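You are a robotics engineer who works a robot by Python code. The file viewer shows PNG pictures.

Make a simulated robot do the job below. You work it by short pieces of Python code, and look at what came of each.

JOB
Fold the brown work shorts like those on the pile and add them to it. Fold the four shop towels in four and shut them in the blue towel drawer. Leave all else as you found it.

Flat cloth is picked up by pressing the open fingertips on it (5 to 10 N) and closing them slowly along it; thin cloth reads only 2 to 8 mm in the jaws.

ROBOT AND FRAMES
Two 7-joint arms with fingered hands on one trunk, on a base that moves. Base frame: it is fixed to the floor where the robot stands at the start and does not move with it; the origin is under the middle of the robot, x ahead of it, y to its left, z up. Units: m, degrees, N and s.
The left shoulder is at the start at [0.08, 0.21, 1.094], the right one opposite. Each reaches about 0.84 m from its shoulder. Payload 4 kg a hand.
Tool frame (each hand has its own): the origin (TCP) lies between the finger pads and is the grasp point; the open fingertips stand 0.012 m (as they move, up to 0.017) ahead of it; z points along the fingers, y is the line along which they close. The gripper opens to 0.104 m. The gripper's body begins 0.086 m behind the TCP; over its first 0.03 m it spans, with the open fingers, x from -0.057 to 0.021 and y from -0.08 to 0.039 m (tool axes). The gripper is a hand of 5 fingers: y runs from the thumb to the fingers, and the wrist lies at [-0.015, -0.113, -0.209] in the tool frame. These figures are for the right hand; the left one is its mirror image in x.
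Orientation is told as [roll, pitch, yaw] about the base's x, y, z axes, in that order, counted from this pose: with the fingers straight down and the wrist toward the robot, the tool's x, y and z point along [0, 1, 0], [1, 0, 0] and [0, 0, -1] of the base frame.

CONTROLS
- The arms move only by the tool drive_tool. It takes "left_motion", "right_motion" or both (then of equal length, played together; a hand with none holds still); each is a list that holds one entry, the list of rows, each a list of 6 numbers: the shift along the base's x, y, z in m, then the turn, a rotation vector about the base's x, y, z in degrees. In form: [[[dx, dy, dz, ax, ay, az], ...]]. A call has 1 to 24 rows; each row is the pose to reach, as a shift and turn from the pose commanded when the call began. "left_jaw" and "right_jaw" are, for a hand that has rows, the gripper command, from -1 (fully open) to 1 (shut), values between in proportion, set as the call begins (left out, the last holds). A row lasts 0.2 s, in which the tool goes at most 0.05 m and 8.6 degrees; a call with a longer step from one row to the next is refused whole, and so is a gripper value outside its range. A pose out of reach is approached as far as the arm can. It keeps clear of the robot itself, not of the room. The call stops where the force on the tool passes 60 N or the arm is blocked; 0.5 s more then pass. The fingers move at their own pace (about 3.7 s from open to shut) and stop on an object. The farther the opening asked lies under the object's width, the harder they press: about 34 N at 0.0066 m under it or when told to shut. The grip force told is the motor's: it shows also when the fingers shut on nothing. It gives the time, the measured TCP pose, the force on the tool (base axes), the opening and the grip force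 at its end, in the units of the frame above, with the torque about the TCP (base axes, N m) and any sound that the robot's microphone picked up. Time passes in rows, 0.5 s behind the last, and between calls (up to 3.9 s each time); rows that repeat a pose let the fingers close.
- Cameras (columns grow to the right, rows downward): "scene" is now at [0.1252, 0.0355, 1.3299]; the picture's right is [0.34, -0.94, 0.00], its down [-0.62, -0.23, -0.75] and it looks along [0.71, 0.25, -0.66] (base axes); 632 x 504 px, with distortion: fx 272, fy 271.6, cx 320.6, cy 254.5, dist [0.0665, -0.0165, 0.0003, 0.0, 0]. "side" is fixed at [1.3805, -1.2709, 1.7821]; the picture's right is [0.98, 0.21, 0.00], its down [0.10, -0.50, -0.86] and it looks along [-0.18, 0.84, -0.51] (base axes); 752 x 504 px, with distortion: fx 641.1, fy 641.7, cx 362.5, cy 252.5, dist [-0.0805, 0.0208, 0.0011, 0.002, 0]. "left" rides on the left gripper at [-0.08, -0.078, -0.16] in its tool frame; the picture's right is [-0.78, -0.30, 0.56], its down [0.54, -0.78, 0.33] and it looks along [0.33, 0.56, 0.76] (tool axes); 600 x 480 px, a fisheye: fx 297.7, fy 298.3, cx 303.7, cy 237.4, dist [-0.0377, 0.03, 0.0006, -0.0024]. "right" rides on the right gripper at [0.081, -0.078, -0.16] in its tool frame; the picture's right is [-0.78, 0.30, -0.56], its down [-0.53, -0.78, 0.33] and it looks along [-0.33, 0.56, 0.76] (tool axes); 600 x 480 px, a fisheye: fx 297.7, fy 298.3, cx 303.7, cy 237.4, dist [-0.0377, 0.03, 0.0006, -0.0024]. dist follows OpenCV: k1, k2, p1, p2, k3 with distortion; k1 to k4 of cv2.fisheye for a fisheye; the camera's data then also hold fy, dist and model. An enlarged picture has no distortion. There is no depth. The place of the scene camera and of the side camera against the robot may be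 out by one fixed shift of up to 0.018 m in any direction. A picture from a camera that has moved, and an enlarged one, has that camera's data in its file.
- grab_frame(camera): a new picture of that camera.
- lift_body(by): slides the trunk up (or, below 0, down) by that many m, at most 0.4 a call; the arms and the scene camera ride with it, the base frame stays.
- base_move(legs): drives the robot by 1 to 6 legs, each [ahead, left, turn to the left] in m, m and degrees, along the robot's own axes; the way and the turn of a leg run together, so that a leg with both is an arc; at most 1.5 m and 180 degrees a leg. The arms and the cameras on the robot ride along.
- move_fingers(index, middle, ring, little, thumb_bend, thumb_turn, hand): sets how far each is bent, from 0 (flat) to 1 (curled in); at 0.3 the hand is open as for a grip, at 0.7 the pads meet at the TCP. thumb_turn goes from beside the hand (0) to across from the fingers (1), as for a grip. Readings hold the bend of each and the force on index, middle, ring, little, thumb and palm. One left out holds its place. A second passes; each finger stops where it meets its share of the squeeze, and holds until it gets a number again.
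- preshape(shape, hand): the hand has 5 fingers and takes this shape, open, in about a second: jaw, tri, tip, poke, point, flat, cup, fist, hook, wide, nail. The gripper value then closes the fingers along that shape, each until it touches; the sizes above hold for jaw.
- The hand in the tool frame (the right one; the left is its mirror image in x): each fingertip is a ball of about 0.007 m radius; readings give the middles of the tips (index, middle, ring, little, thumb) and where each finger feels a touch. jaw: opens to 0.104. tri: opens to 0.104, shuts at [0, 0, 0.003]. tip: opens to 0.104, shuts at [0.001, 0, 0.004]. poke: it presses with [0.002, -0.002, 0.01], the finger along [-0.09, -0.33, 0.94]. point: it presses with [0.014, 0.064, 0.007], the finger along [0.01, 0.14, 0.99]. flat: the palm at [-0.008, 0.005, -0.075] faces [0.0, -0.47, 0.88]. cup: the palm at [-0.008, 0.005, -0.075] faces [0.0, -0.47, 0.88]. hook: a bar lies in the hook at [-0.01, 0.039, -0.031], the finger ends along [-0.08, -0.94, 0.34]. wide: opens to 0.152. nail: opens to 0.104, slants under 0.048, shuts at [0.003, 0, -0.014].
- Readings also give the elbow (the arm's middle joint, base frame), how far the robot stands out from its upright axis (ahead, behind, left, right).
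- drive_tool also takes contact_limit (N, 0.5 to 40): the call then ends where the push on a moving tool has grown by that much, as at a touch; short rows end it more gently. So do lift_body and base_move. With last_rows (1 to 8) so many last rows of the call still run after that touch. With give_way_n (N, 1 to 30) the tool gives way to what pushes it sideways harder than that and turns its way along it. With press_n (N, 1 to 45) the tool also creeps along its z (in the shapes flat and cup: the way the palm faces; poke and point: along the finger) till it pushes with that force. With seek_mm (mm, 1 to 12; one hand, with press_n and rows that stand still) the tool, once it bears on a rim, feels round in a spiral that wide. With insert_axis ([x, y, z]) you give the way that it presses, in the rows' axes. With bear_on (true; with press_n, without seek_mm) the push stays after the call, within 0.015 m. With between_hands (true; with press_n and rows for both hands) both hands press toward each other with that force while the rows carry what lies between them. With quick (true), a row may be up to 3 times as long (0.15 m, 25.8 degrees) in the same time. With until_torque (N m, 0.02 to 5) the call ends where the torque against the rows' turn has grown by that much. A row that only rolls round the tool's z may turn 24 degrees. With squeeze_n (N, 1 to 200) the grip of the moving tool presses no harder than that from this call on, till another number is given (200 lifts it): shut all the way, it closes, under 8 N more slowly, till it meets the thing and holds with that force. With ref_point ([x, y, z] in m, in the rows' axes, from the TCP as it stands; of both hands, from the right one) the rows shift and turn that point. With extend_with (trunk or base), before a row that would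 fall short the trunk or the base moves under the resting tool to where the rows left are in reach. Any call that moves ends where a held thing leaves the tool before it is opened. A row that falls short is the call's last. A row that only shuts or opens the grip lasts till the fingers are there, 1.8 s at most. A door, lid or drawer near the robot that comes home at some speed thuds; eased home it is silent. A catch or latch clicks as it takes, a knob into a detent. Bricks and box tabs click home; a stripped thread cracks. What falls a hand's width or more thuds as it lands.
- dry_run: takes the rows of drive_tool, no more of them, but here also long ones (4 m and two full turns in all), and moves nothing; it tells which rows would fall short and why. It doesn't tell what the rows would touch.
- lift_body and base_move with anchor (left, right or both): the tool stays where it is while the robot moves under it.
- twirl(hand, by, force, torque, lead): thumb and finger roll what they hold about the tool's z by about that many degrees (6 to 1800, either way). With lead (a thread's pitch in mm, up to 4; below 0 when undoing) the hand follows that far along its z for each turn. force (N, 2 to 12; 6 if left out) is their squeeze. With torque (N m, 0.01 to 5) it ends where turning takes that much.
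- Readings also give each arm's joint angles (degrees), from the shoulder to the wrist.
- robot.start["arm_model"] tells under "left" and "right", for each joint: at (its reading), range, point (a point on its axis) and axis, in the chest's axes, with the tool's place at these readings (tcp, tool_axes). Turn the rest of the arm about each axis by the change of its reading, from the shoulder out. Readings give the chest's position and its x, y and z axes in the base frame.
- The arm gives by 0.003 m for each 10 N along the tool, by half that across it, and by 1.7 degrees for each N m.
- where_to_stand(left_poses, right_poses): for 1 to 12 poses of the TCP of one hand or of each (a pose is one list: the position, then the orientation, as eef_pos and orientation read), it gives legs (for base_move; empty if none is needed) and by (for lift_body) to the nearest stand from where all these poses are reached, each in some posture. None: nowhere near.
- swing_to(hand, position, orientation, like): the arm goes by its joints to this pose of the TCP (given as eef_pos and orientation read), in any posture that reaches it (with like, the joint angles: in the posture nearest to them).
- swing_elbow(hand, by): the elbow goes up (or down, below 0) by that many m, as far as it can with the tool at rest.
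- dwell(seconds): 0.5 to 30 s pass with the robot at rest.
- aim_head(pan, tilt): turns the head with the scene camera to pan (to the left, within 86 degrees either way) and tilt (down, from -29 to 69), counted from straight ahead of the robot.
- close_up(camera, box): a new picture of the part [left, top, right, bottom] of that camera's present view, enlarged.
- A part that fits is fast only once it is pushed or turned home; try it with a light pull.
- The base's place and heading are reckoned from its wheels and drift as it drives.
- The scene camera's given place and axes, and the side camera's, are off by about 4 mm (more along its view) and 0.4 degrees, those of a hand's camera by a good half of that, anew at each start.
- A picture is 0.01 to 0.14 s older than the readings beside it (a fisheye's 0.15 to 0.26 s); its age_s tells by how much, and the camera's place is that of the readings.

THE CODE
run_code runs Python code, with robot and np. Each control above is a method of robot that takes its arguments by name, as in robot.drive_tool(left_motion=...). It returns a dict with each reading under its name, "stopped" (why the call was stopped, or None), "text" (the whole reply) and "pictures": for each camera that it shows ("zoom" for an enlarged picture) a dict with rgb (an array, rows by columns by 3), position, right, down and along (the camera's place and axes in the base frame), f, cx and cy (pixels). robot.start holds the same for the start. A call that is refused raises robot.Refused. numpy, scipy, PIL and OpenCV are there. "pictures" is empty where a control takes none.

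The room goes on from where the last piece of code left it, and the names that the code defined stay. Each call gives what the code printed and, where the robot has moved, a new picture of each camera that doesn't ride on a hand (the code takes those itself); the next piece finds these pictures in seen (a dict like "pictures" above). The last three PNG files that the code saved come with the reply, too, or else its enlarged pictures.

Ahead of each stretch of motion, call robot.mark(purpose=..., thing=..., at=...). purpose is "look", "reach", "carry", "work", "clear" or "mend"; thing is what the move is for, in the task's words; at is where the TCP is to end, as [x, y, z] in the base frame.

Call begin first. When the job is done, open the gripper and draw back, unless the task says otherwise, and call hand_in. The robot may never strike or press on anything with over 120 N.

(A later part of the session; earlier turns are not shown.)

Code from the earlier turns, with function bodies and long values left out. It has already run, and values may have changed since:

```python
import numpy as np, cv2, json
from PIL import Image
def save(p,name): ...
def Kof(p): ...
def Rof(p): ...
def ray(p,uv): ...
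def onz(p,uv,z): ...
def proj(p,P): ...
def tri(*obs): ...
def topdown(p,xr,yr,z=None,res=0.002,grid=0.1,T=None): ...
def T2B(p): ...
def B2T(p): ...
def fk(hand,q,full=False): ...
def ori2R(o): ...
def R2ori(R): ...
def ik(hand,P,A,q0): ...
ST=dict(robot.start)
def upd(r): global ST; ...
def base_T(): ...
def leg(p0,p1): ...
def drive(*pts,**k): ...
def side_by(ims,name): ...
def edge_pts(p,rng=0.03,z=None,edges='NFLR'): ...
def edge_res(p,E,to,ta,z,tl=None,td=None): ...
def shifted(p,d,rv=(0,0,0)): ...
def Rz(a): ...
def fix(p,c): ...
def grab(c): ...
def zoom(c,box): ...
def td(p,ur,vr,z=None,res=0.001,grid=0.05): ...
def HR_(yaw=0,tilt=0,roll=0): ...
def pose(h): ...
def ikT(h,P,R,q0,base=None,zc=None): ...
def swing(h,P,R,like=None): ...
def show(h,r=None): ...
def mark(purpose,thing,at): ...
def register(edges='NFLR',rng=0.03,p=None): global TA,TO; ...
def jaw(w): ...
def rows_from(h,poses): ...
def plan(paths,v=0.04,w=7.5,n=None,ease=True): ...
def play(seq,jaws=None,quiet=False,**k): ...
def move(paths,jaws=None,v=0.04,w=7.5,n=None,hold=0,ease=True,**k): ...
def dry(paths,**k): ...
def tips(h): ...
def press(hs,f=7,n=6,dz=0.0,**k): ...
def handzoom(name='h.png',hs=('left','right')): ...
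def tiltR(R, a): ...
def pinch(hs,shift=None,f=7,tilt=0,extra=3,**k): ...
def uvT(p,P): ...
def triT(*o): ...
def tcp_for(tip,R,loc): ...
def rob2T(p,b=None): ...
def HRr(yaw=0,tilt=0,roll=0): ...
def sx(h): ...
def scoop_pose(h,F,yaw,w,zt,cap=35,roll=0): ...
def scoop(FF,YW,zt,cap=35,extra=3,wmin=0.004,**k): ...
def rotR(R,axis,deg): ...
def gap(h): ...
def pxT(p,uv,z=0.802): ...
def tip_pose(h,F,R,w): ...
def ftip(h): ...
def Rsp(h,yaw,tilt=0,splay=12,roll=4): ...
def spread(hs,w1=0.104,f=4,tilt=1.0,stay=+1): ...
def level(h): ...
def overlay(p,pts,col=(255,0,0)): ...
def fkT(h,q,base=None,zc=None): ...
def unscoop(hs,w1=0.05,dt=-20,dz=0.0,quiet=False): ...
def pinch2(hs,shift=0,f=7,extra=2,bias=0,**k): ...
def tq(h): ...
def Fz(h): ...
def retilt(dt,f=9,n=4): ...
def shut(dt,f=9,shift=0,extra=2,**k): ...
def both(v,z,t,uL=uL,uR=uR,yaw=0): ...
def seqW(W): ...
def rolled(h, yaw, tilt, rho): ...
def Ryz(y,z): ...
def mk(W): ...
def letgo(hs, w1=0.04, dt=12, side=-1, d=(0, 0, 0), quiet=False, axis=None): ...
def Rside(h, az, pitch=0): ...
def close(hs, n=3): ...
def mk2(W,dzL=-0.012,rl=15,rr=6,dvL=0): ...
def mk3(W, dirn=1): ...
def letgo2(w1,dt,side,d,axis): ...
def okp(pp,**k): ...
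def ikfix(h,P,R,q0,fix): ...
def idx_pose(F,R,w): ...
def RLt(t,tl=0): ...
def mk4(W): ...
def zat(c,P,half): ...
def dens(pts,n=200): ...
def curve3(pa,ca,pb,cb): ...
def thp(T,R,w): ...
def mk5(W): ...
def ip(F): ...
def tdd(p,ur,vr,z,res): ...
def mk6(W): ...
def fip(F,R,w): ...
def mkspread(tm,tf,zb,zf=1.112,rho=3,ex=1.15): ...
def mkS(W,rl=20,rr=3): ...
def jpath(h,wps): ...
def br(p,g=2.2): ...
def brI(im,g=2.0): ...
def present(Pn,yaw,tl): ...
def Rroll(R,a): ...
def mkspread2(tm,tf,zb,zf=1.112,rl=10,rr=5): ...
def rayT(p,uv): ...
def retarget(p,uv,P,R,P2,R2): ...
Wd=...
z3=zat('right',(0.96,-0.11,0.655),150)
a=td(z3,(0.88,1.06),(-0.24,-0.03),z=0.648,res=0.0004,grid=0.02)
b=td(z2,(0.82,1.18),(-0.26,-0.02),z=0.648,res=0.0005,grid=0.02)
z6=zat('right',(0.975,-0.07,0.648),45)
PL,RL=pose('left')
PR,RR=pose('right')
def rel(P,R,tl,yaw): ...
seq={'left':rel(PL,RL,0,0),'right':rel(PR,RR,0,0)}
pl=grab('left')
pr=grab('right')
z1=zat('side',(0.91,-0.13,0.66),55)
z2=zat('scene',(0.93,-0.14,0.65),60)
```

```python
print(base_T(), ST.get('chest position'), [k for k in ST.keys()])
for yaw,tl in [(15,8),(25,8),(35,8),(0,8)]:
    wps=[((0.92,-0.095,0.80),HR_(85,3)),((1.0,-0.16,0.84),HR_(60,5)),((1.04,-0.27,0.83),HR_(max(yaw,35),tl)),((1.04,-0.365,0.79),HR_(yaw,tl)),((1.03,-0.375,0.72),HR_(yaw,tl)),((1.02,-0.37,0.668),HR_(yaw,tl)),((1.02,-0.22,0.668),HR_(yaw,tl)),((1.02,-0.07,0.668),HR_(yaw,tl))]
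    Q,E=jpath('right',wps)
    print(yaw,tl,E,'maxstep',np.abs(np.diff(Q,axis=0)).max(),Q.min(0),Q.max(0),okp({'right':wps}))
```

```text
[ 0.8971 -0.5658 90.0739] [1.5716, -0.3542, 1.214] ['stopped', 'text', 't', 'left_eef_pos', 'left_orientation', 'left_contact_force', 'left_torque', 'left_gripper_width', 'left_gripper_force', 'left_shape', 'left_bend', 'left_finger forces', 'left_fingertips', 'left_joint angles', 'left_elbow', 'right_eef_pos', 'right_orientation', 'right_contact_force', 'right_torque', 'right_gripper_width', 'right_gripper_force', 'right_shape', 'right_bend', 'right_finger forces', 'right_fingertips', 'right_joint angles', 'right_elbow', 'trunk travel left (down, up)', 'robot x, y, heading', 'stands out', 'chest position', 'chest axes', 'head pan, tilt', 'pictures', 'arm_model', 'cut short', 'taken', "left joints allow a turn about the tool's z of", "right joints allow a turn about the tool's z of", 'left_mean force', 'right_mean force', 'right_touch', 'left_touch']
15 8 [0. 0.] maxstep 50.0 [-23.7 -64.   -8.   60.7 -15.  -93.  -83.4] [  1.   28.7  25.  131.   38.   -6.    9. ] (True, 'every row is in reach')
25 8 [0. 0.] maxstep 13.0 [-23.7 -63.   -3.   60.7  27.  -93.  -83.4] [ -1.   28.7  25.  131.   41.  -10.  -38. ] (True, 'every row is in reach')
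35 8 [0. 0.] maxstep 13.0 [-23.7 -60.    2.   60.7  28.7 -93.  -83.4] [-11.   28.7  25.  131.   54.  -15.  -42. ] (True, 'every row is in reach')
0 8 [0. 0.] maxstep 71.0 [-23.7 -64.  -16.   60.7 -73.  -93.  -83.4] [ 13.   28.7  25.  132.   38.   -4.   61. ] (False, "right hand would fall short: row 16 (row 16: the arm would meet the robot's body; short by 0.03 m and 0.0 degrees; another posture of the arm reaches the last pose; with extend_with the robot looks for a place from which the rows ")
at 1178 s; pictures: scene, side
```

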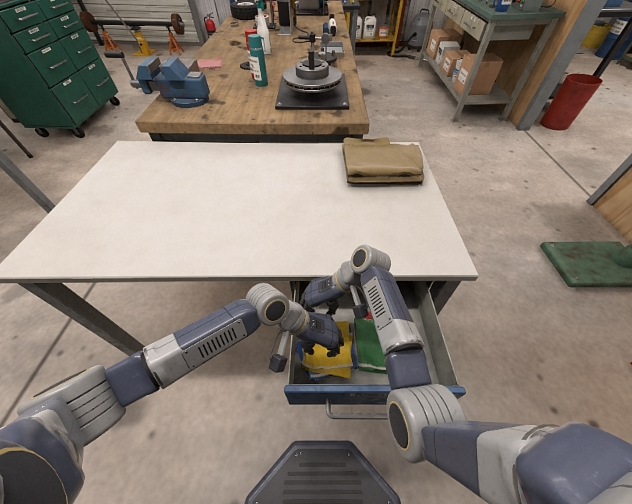

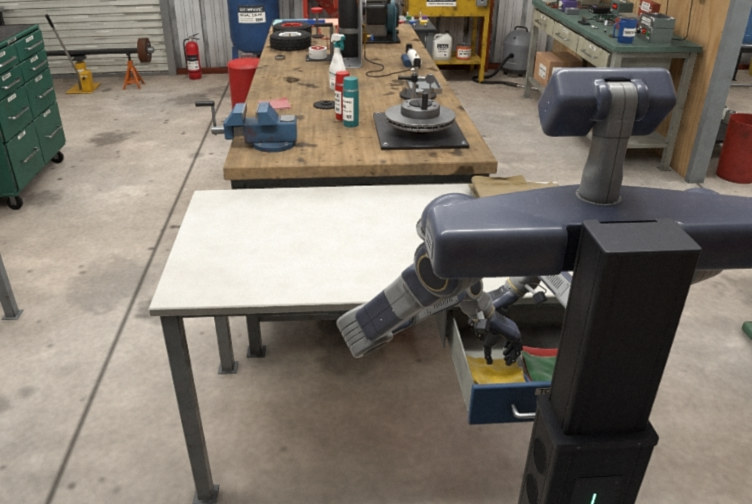

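```python
wR=[((0.91,-0.095,0.80),HR_(86,3)),((0.99,-0.15,0.84),HR_(65,6)),((1.04,-0.27,0.835),HR_(42,10)),((1.04,-0.37,0.795),HR_(30,12))]
wL=[((0.88,-0.197,0.805),HR_(-88,0)),((0.78,-0.22,0.86),HR_(-75,3)),((0.69,-0.24,0.89),HR_(-60,6)),((0.63,-0.25,0.90),HR_(-50,8))]
wR2=[((1.03,-0.385,0.73),HR_(28,13)),((1.02,-0.378,0.668),HR_(28,13)),((1.02,-0.22,0.668),HR_(28,13)),((1.02,-0.06,0.668),HR_(28,13))]
for h,w_ in (('right',wR+wR2),('left',wL)):
    Q,E=jpath(h,w_);print(h,E,np.abs(np.diff(Q,axis=0)).max(),Q.min(0),Q.max(0))
ok=okp({'left':wL,'right':wR});print(ok, okp({'right':wR+wR2}))
if ok[0]:
    mark('reach','blue towel drawer',(1.04,-0.37,0.795))
    r=move({'left':wL,'right':wR},{'left':0.06,'right':0.004},v=0.04)
    pl=grab('left');pr=grab('right')
    side_by([pl,pr],'a.png')
    z1=zat('side',(0.95,-0.13,0.66),60)
    z2=zat('scene',(1.0,-0.13,0.65),80)
    save(z1,'b.png');save(z2,'c.png')
```

```text
right [0. 0.] 22.0 [ -23.7  -64.   -20.    60.7   28.7  -94.  -113. ] [ 22.   28.7  25.  130.   84.  -31.  -52. ]
left [0. 0.] 17.0 [  41.6   38.3 -121.    86.2   62.6  -67.   -61. ] [105.  87. -95. 121. 114. -32. -40.]
(True, 'every row is in reach') (True, 'every row is in reach')
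left t 1180.7 P [ 0.6297 -0.2504  0.8995] F [-0.6  1.7 -0.3] w 0.059 gf 0.2 ff [0.1, 0.1, 0.0, 0.0, 0.1, 0.1] q [107, 85, -119, 120, 111, -34, -59] stop None
right t 1180.7 P [ 1.0397 -0.3708  0.7955] F [0.3 1.  0.8] w 0.0039 gf 0.1 ff [0.0, 0.0, 0.1, 0.1, 0.0, 0.0] q [-12, -66, 5, 126, 60, -20, -68] stop None
at 1181 s; pictures: scene, side, a.png, b.png, c.png
```

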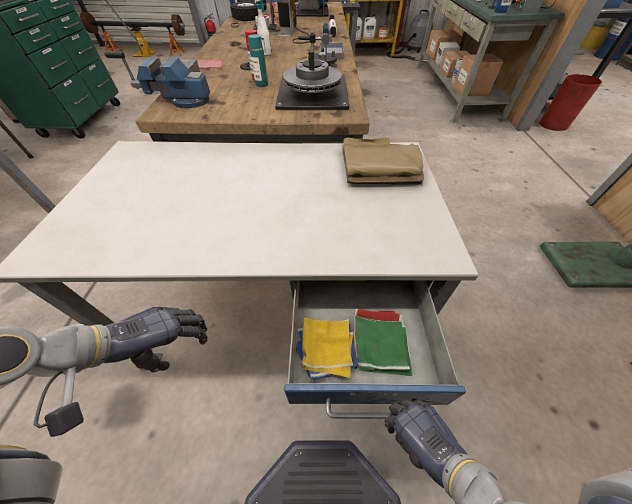

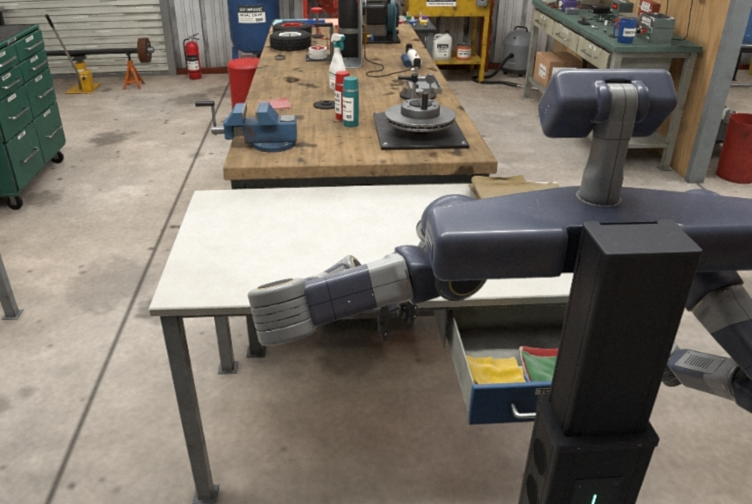

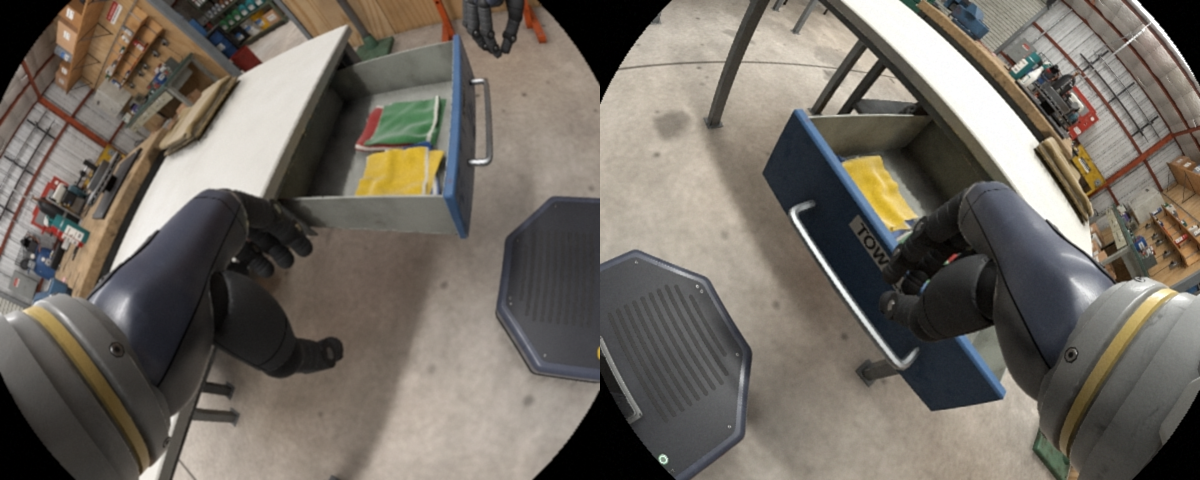

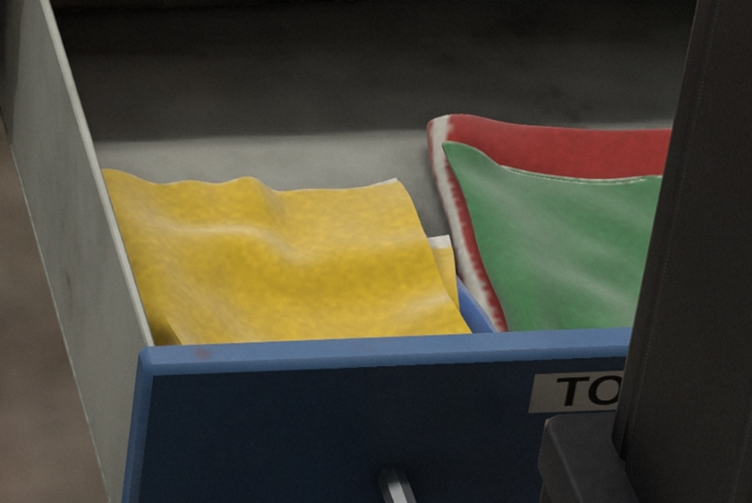

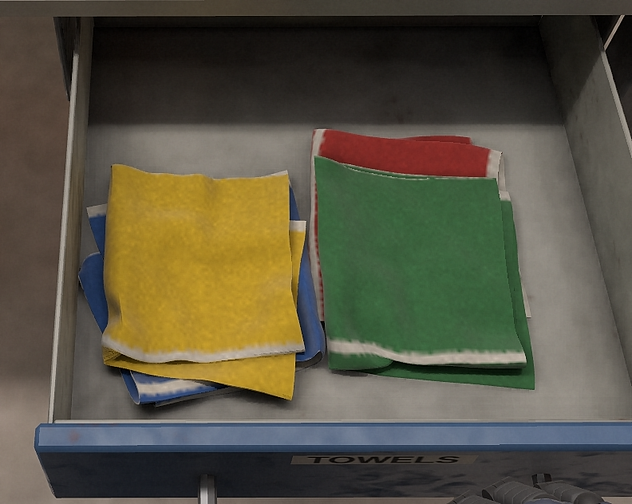

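```python
za=zat('scene',(0.91,-0.14,0.65),53);zb=zat('scene',(1.08,-0.13,0.65),53)
a=td(za,(0.81,1.02),(-0.25,-0.02),z=0.648,res=0.0004,grid=0.02)
b=td(zb,(0.98,1.20),(-0.25,-0.0),z=0.655,res=0.0004,grid=0.02)
side_by([a,b],'a.png')
zl=zat('left',(1.0,-0.13,0.65),70)
zp=zat('scene',(1.15,0.56,0.84),60)
save(zl,'b.png');save(zp,'c.png')
```

```text
at 1181 s; pictures: a.png, b.png, c.png
```

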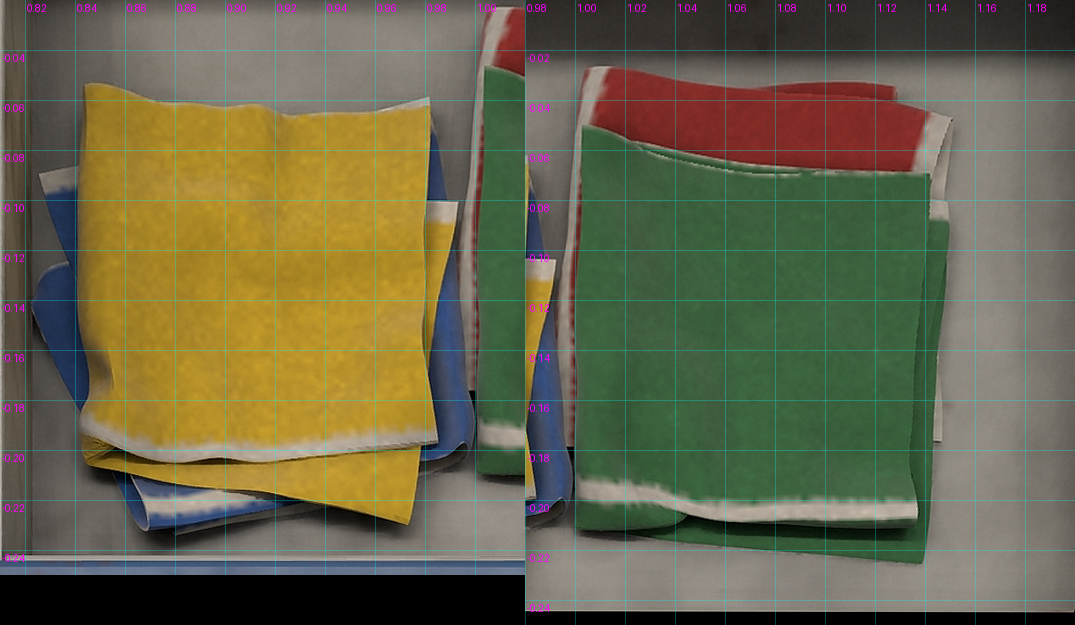

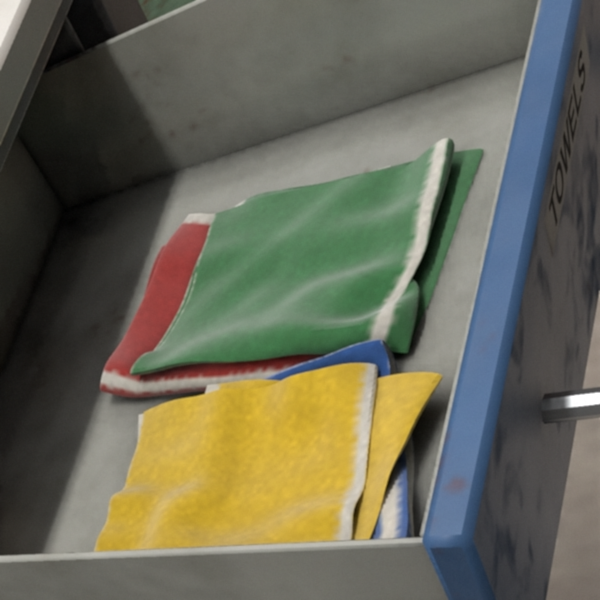

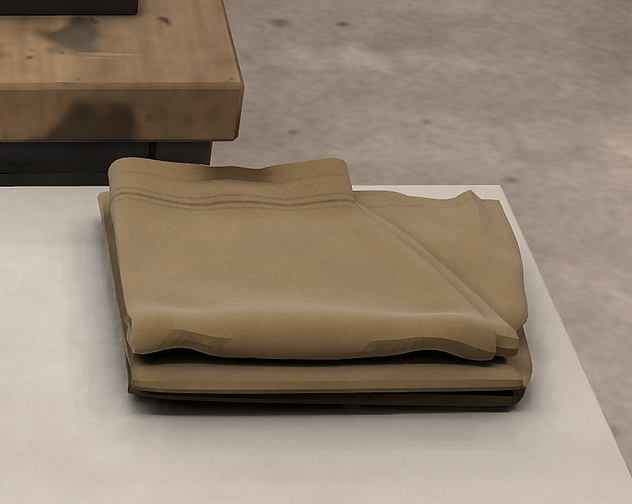

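```python
mark('reach','blue towel drawer',(1.02,-0.365,0.668))
r=move({'right':[((1.03,-0.385,0.73),HR_(28,13)),((1.022,-0.381,0.68),HR_(28,13)),((1.02,-0.366,0.668),HR_(28,13))]},v=0.03)
pr=grab('right');z2=zat('scene',(1.02,-0.33,0.68),70)
side_by([pr,z2],'a.png')
print(tips('right'))
```

```text
right t 1182.4 P [ 1.0201 -0.366   0.6682] F [-2.  -1.6  1.4] w 0.0039 gf 0.1 ff [0.0, 0.1, 1.4, 0.1, 0.0, 0.0] q [-36, -50, -2, 97, 75, 8, -69] stop None
[[ 1.0108 -0.3606  0.6665]
 [ 1.0259 -0.353   0.6665]
 [ 1.0404 -0.345   0.6705]
 [ 1.0537 -0.3392  0.682 ]
 [ 1.0237 -0.3741  0.6637]]
at 1182 s; pictures: scene, side, a.png
```

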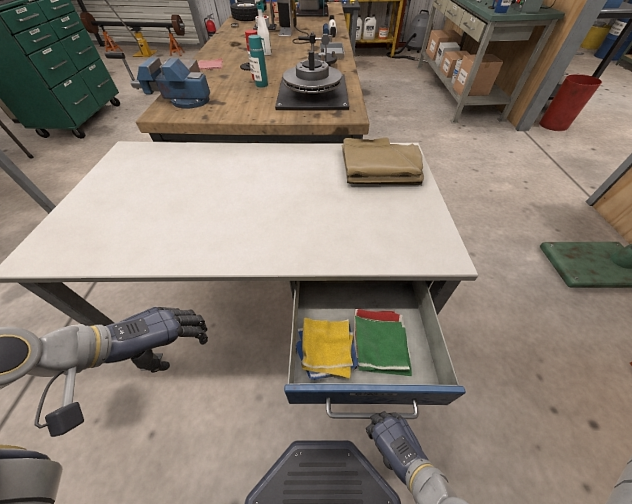

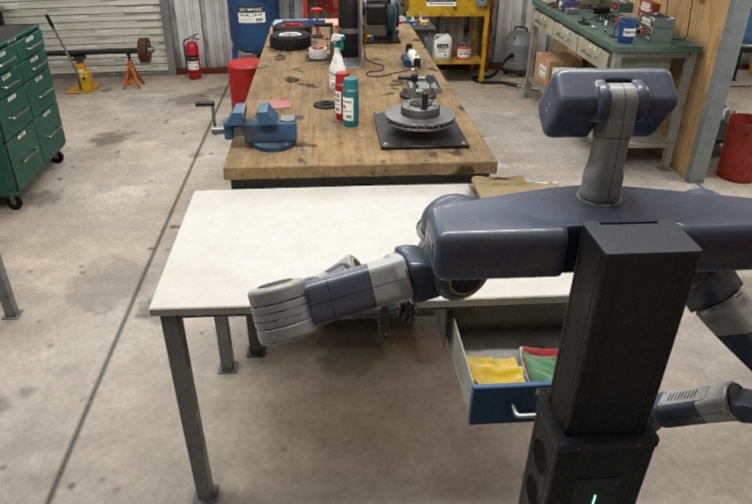

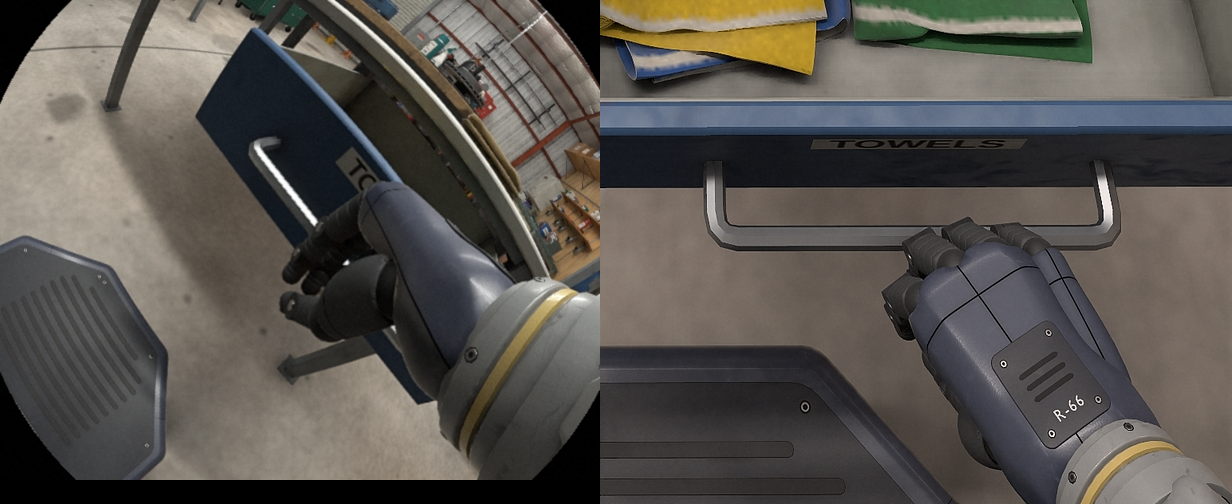

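```python
wp=[((1.02,-0.11,0.668),HR_(28,13))]
Q,E=jpath('right',wp);print(Q,E);ok=okp({'right':wp},v=0.02);print(ok)
if ok[0] and np.abs(np.diff(Q,axis=0)).max()<25:
    mark('work','blue towel drawer',(1.02,-0.072,0.668))
    r=move({'right':wp},v=0.018)
    pr=grab('right');z2=zat('scene',(1.02,-0.04,0.72),70)
    side_by([pr,z2],'a.png')
```

```text
[[-36.4 -49.6  -1.6  97.   74.6   8.5 -69.3]
 [-29.  -47.    0.   97.   73.    1.  -72. ]
 [-18.  -41.    3.   96.   61.  -12.  -67. ]
 [-13.  -35.    4.   95.   54.  -19.  -62. ]
 [-10.  -28.    4.   92.   48.  -23.  -58. ]
 [ -9.  -21.    5.   89.   45.  -27.  -56. ]
 [ -8.  -14.    6.   84.   43.  -30.  -54. ]
 [ -8.   -8.    6.   80.   41.  -32.  -54. ]
 [ -8.   -5.    7.   78.   41.  -33.  -54. ]] [0. 0.]
(True, 'every row is in reach')
right t 1186.1 P [ 1.0208 -0.1124  0.6681] F [ 2.1 -7.8  3.1] w 0.0047 gf 0.2 ff [0.1, 0.0, 8.6, 0.0, 0.0, 0.0] q [-5, -5, 4, 78, 41, -33, -54] stop None
at 1186 s; pictures: scene, side, a.png
```

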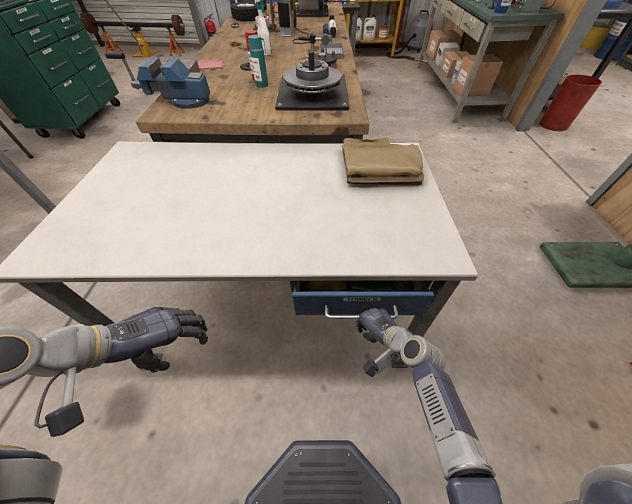

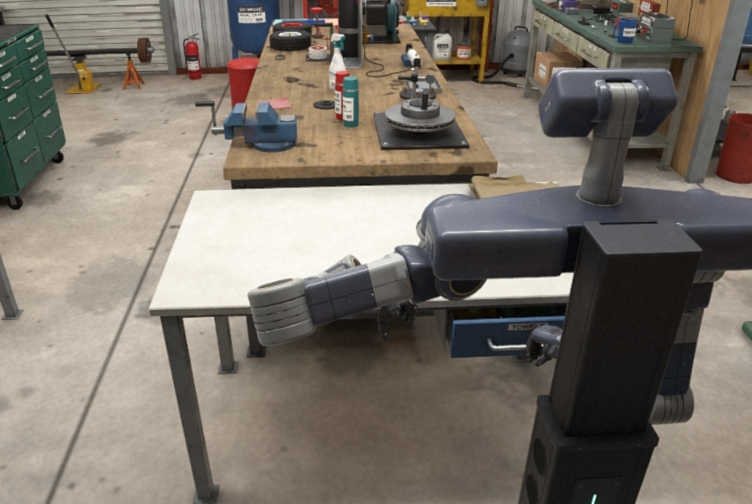

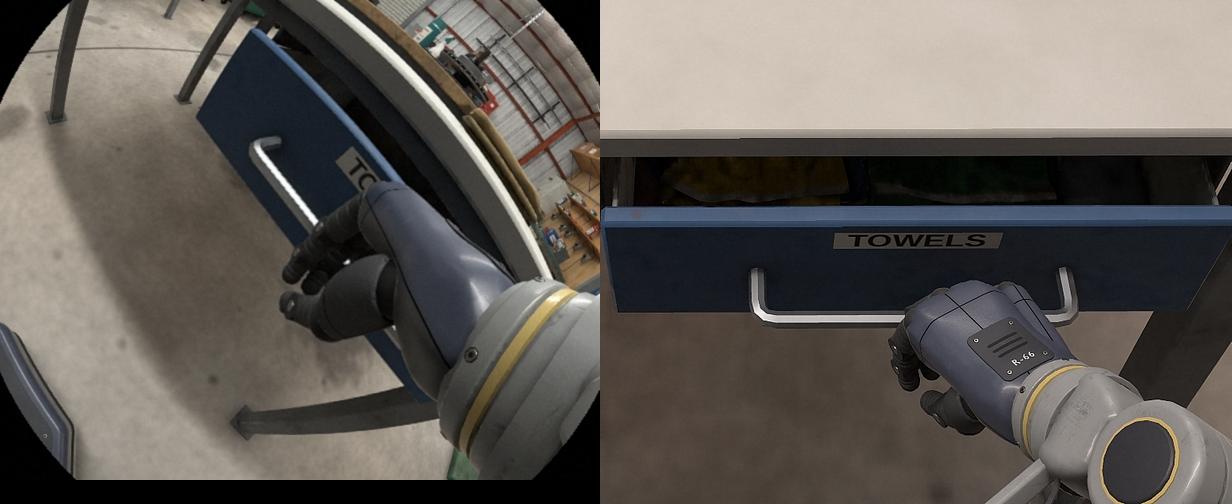

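```python
P,R=pose('right')
seq={'right':[(np.array((1.02,v,0.668)),HR_(28,13)) for v in np.arange(-0.106,-0.055,0.004)]}
r=play(seq,contact_limit=11)
print(r['text'][:900])
pr=grab('right');z2=zat('scene',(1.02,-0.02,0.72),75);z1=zat('side',(0.87,0.0,0.71),50)
side_by([pr,z2],'a.png');save(z1,'b.png')
```

```text
right t 1189.0 P [ 1.0199 -0.0776  0.6681] F [ -0.4 -14.2   4. ] w 0.0044 gf 0.0 ff [0.0, 0.0, 13.6, 0.1, 0.0, 0.0] q [-4, 1, 4, 72, 40, -33, -54] stop stopped in row 12 (right hand): the force on the tool changed by as much as was asked; the commanded pose now lies on the row's line, as far along as the tool got
t: 1189.0
left_eef_pos: [1.2191, -0.1388, 0.9]
left_orientation: [0.2, -7.9, 57.9]
left_contact_force: [-1.1, 2.1, -1.0]
left_torque: [-0.17, -0.19, -0.11]
left_gripper_width: 0.059
left_gripper_force: 0.2
left_shape: jaw
left_bend: [0.47, 0.47, 0.47, 0.47, 0.48, 1.0]
left_finger forces: [0.0, 0.0, 0.0, 0.0, 0.0, 0.1]
left_fingertips: [[-0.0059, 0.0365, 0.0037], [0.0113, 0.037, 0.0041], [0.0279, 0.0378, -0.0005], [0.0426, 0.0383, -0.0125], [-0.0003, -0.038, 0.0027]]
left_joint angles: [106.7, 85.2, -118.9, 119.9, 110.8, -34.5, -58.8]
left_elbow: [1.112, -0.53, 1.199]
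right_eef_pos: [1.5364, 0.1471, 0.6681]
right_orientation: [-0.1, -13.2, 135.8]
right_contact_force: [4.0, -13.6, 4.0]
right_torque: [0.61, -0.01, -0.54]
right_gripper_width: 0.0044
right_gripper_force: 0.0
right_shape: jaw
right_bend: [0.69, 0.68, 0.69, 0.69, 0.68, 1.0]
right_finger forces: [0.0, 0.0, 13.6, 0.1, 0.0, 0.0]
r
at 1189 s; pictures: scene, side, a.png, b.png
```

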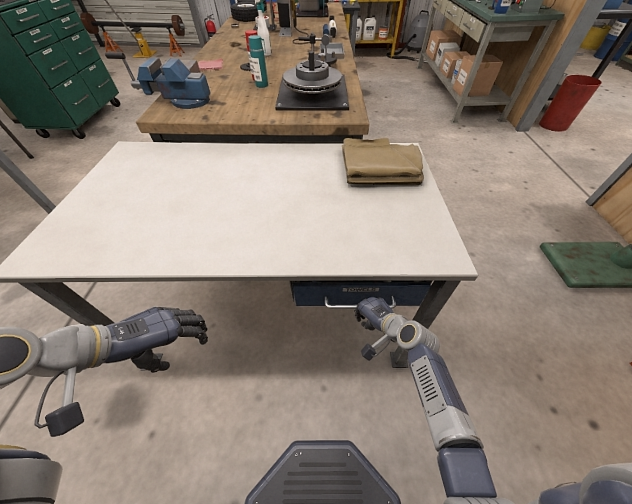

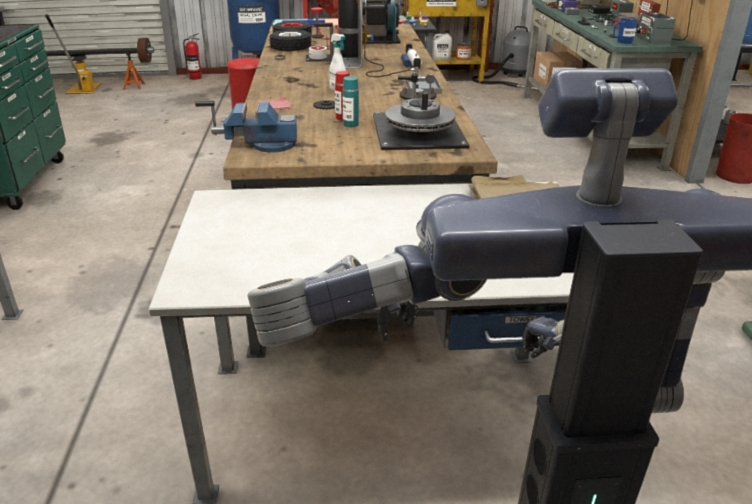

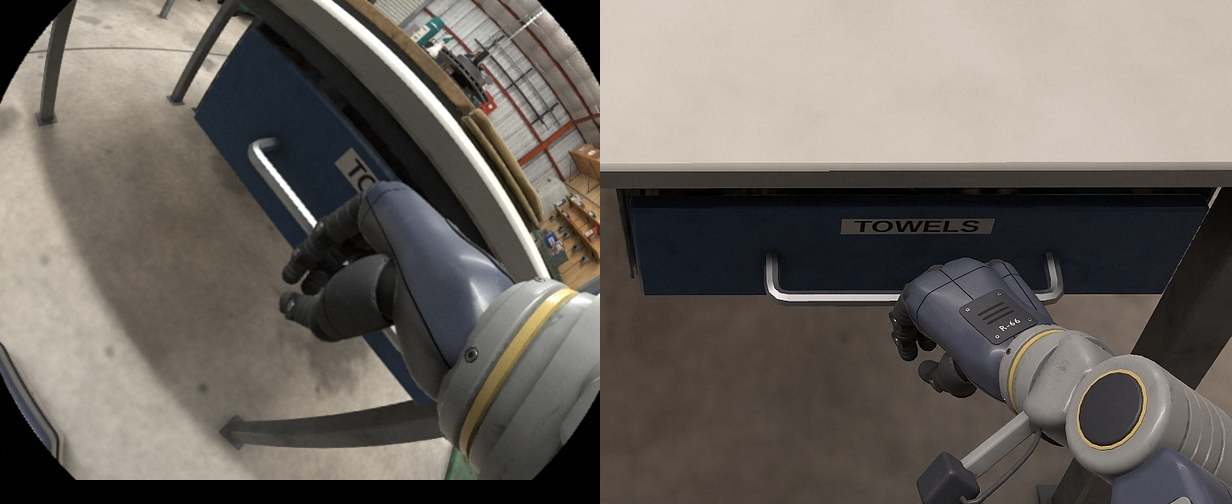

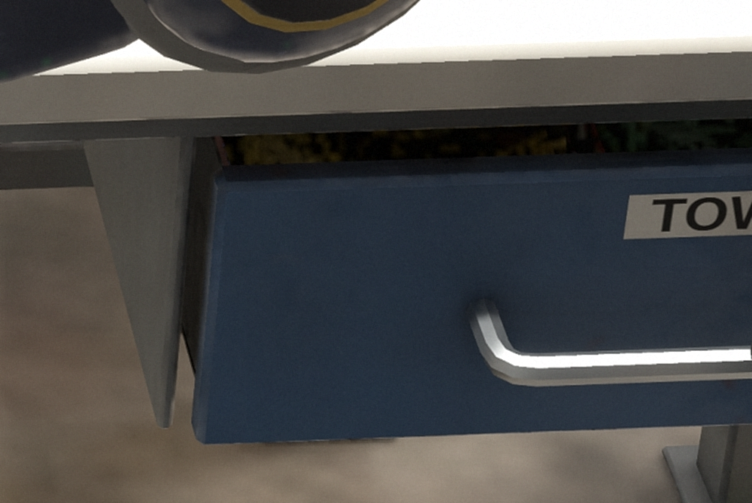

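```python
s0=robot.start['pictures']['side'];s1=grab('side')
box=(425,290,585,380)
ims=[Image.fromarray(s['rgb']).crop(box).resize((800,450),Image.BICUBIC) for s in (s0,s1)]
im=Image.new('RGB',(800,900));im.paste(ims[0],(0,0));im.paste(ims[1],(0,450))
im=Image.fromarray(np.clip(255*(np.array(im)/255.)**(1/1.6),0,255).astype(np.uint8));im.save('a.png')
side_by([s0,s1],'b.png')
print([k for k in r.keys() if 'sound' in k.lower() or 'heard' in k.lower()], r['text'][-600:])
```

```text
['heard'] 0, 4.1, 72.1, 40.5, -33.0, -54.1]
right_elbow: [1.752, -0.23, 0.914]
right joints allow a turn about the tool's z of: [10.0, -150.0]
trunk travel left (down, up): [-0.589, 0.251]
robot x, y, heading: [1.5707, -0.3552, 108.1]
stands out: [0.54, 0.27, 0.56, 0.28]
chest position: [1.5723, -0.358, 1.2139]
chest axes: [[-0.3084, 0.9513, 0.0009], [-0.9513, -0.3084, -0.0008], [-0.0005, -0.0011, 1.0]]
head pan, tilt: [-0.1, 50.0]
heard: thud
stopped in row 12 (right hand): the force on the tool changed by as much as was asked; the commanded pose now lies on the row's line, as far along as the tool got
at 1189 s; pictures: a.png, b.png
```

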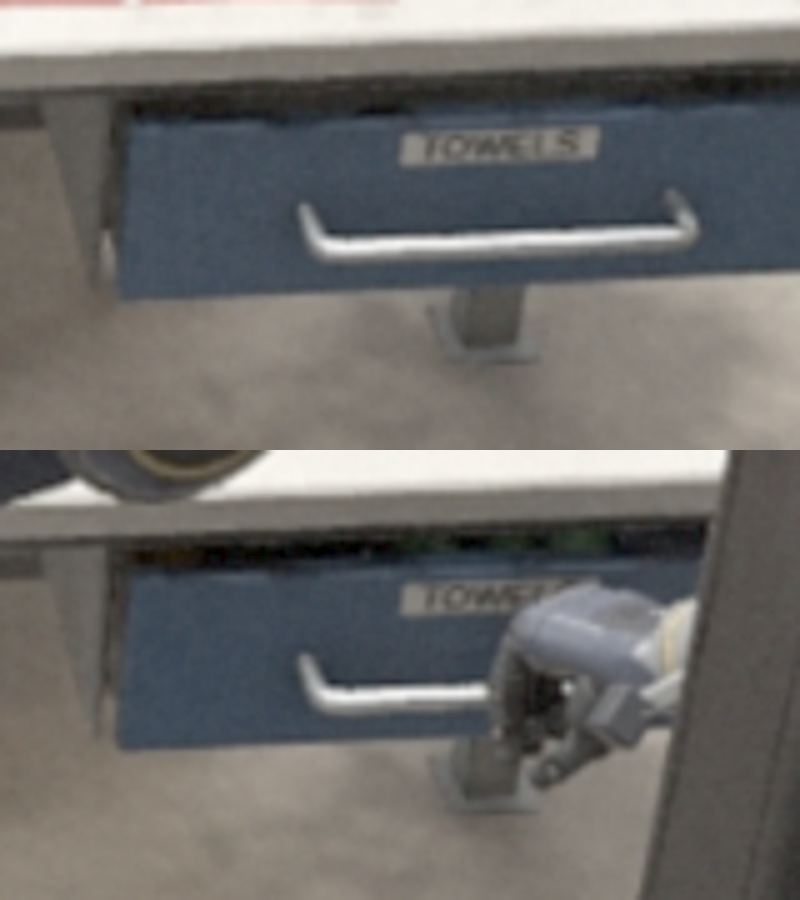

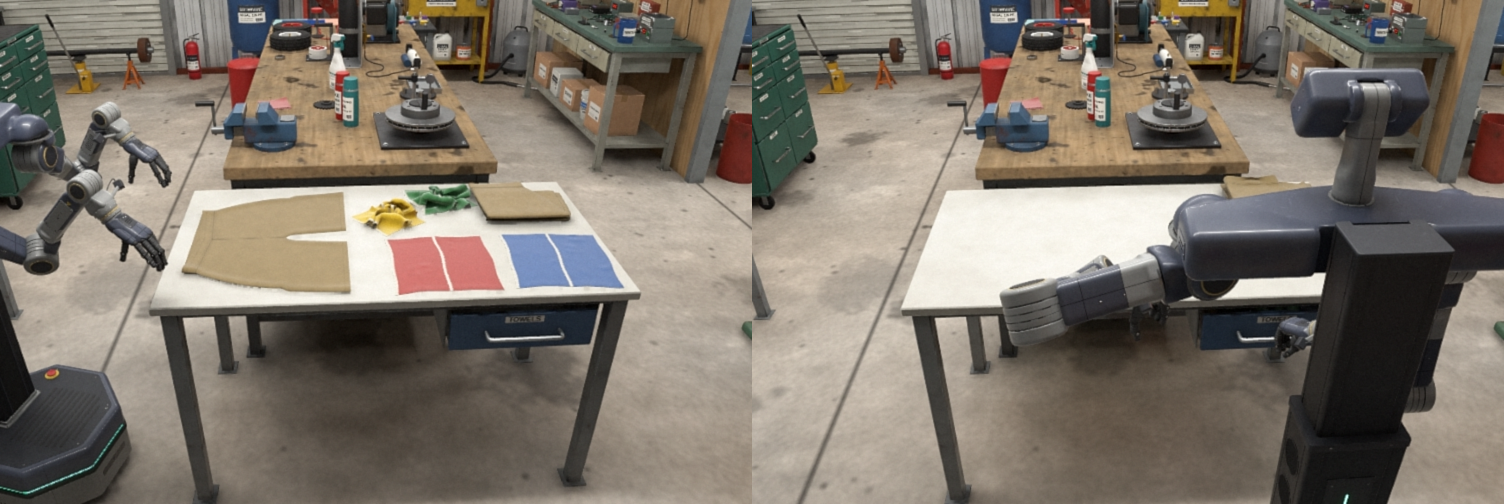

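```python
wR=[((1.03,-0.14,0.68),HR_(29,12)),((1.08,-0.21,0.77),HR_(35,10)),((1.14,-0.25,0.88),HR_(42,8))]
PL,RL=pose('left')
Q,E=jpath('right',wR);ok=okp({'right':wR},v=0.025);print(E,np.abs(np.diff(Q,axis=0)).max(),ok)
if ok[0]:
    mark('clear','blue towel drawer',(1.14,-0.25,0.88))
    seq=plan({'right':wR},v=0.019)
    seq['left']=[(PL,RL)]*len(seq['right'])
    r=play(seq,{'left':0.104,'right':0.104})
    print(r.get('heard'))
    s1=grab('side')
    ims=[Image.fromarray(s['rgb']).crop(box).resize((800,450),Image.BICUBIC) for s in (s0,s1)]
    im=Image.new('RGB',(800,900));im.paste(ims[0],(0,0));im.paste(ims[1],(0,450));im.save('a.png')
    z2=zat('scene',(1.02,-0.02,0.72),90);zp=zat('scene',(1.15,0.56,0.84),60)
    side_by([z2,zp],'b.png')
```

```text
[0. 0.] 11.0 (True, 'every row is in reach')
right t 1193.3 P [ 1.1384 -0.2452  0.8797] F [-0.3 -1.  -1.6] w 0.0954 gf 0.1 ff [0.0, 0.1, 0.0, 0.1, 0.1, 0.0] q [3, -9, 36, 124, 51, -102, -63] stop None
left t 1193.3 P [ 0.6297 -0.2499  0.8995] F [-0.1  1.4  0.4] w 0.0954 gf 0.0 ff [0.0, 0.0, 0.0, 0.0, 0.1, 0.1] q [107, 85, -119, 120, 111, -34, -59] stop None
None
at 1197 s; pictures: scene, side, a.png, b.png
```

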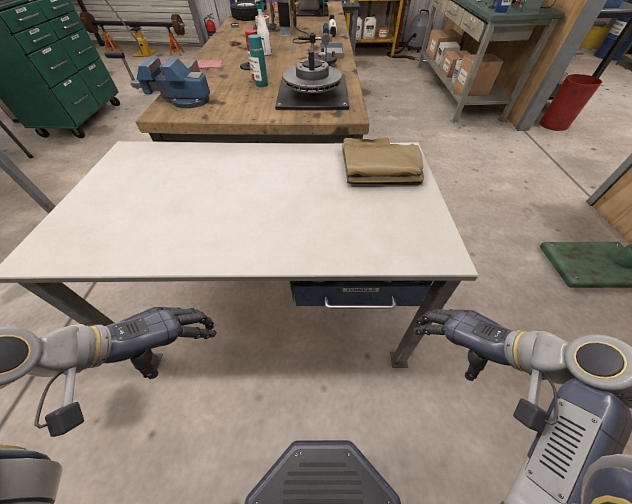

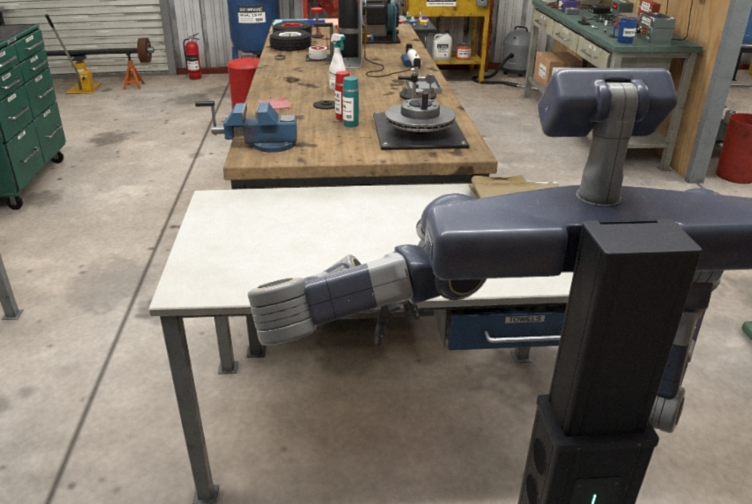

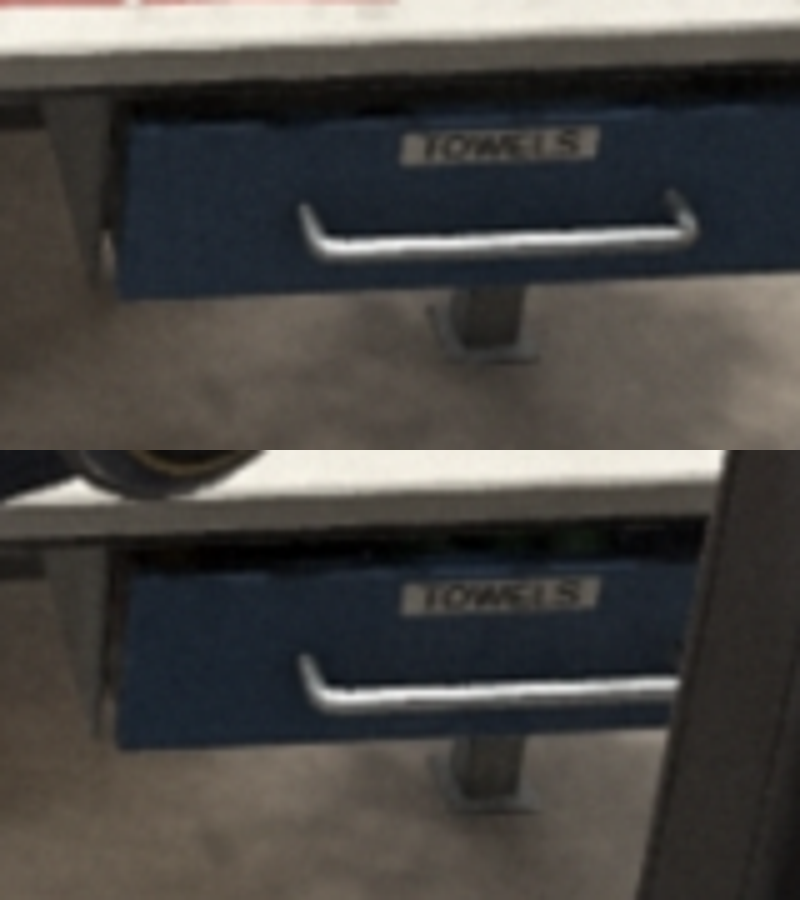

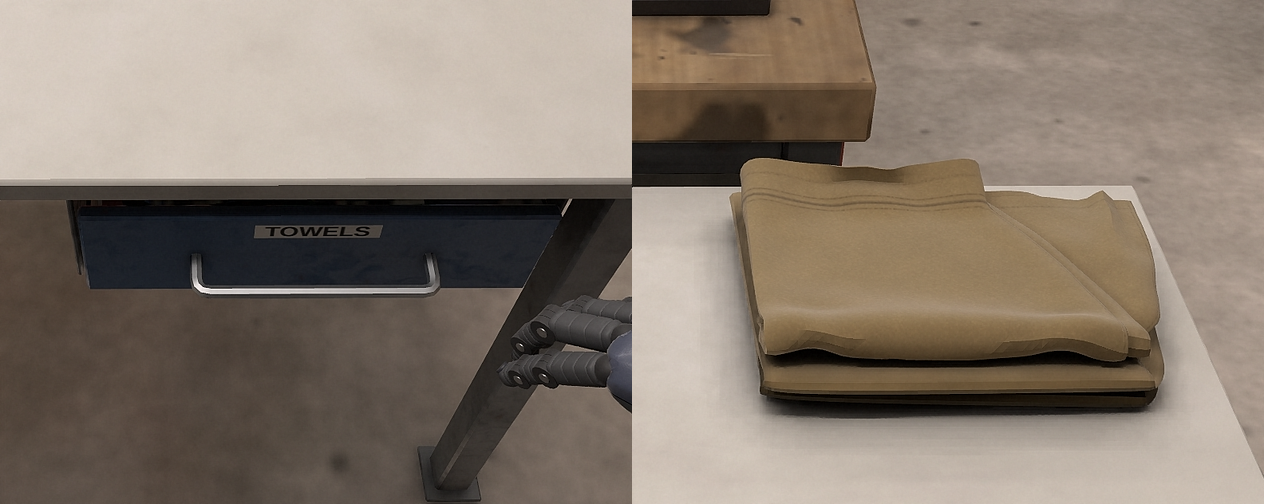

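Request:
hand_in()

```text
Handed in.
```

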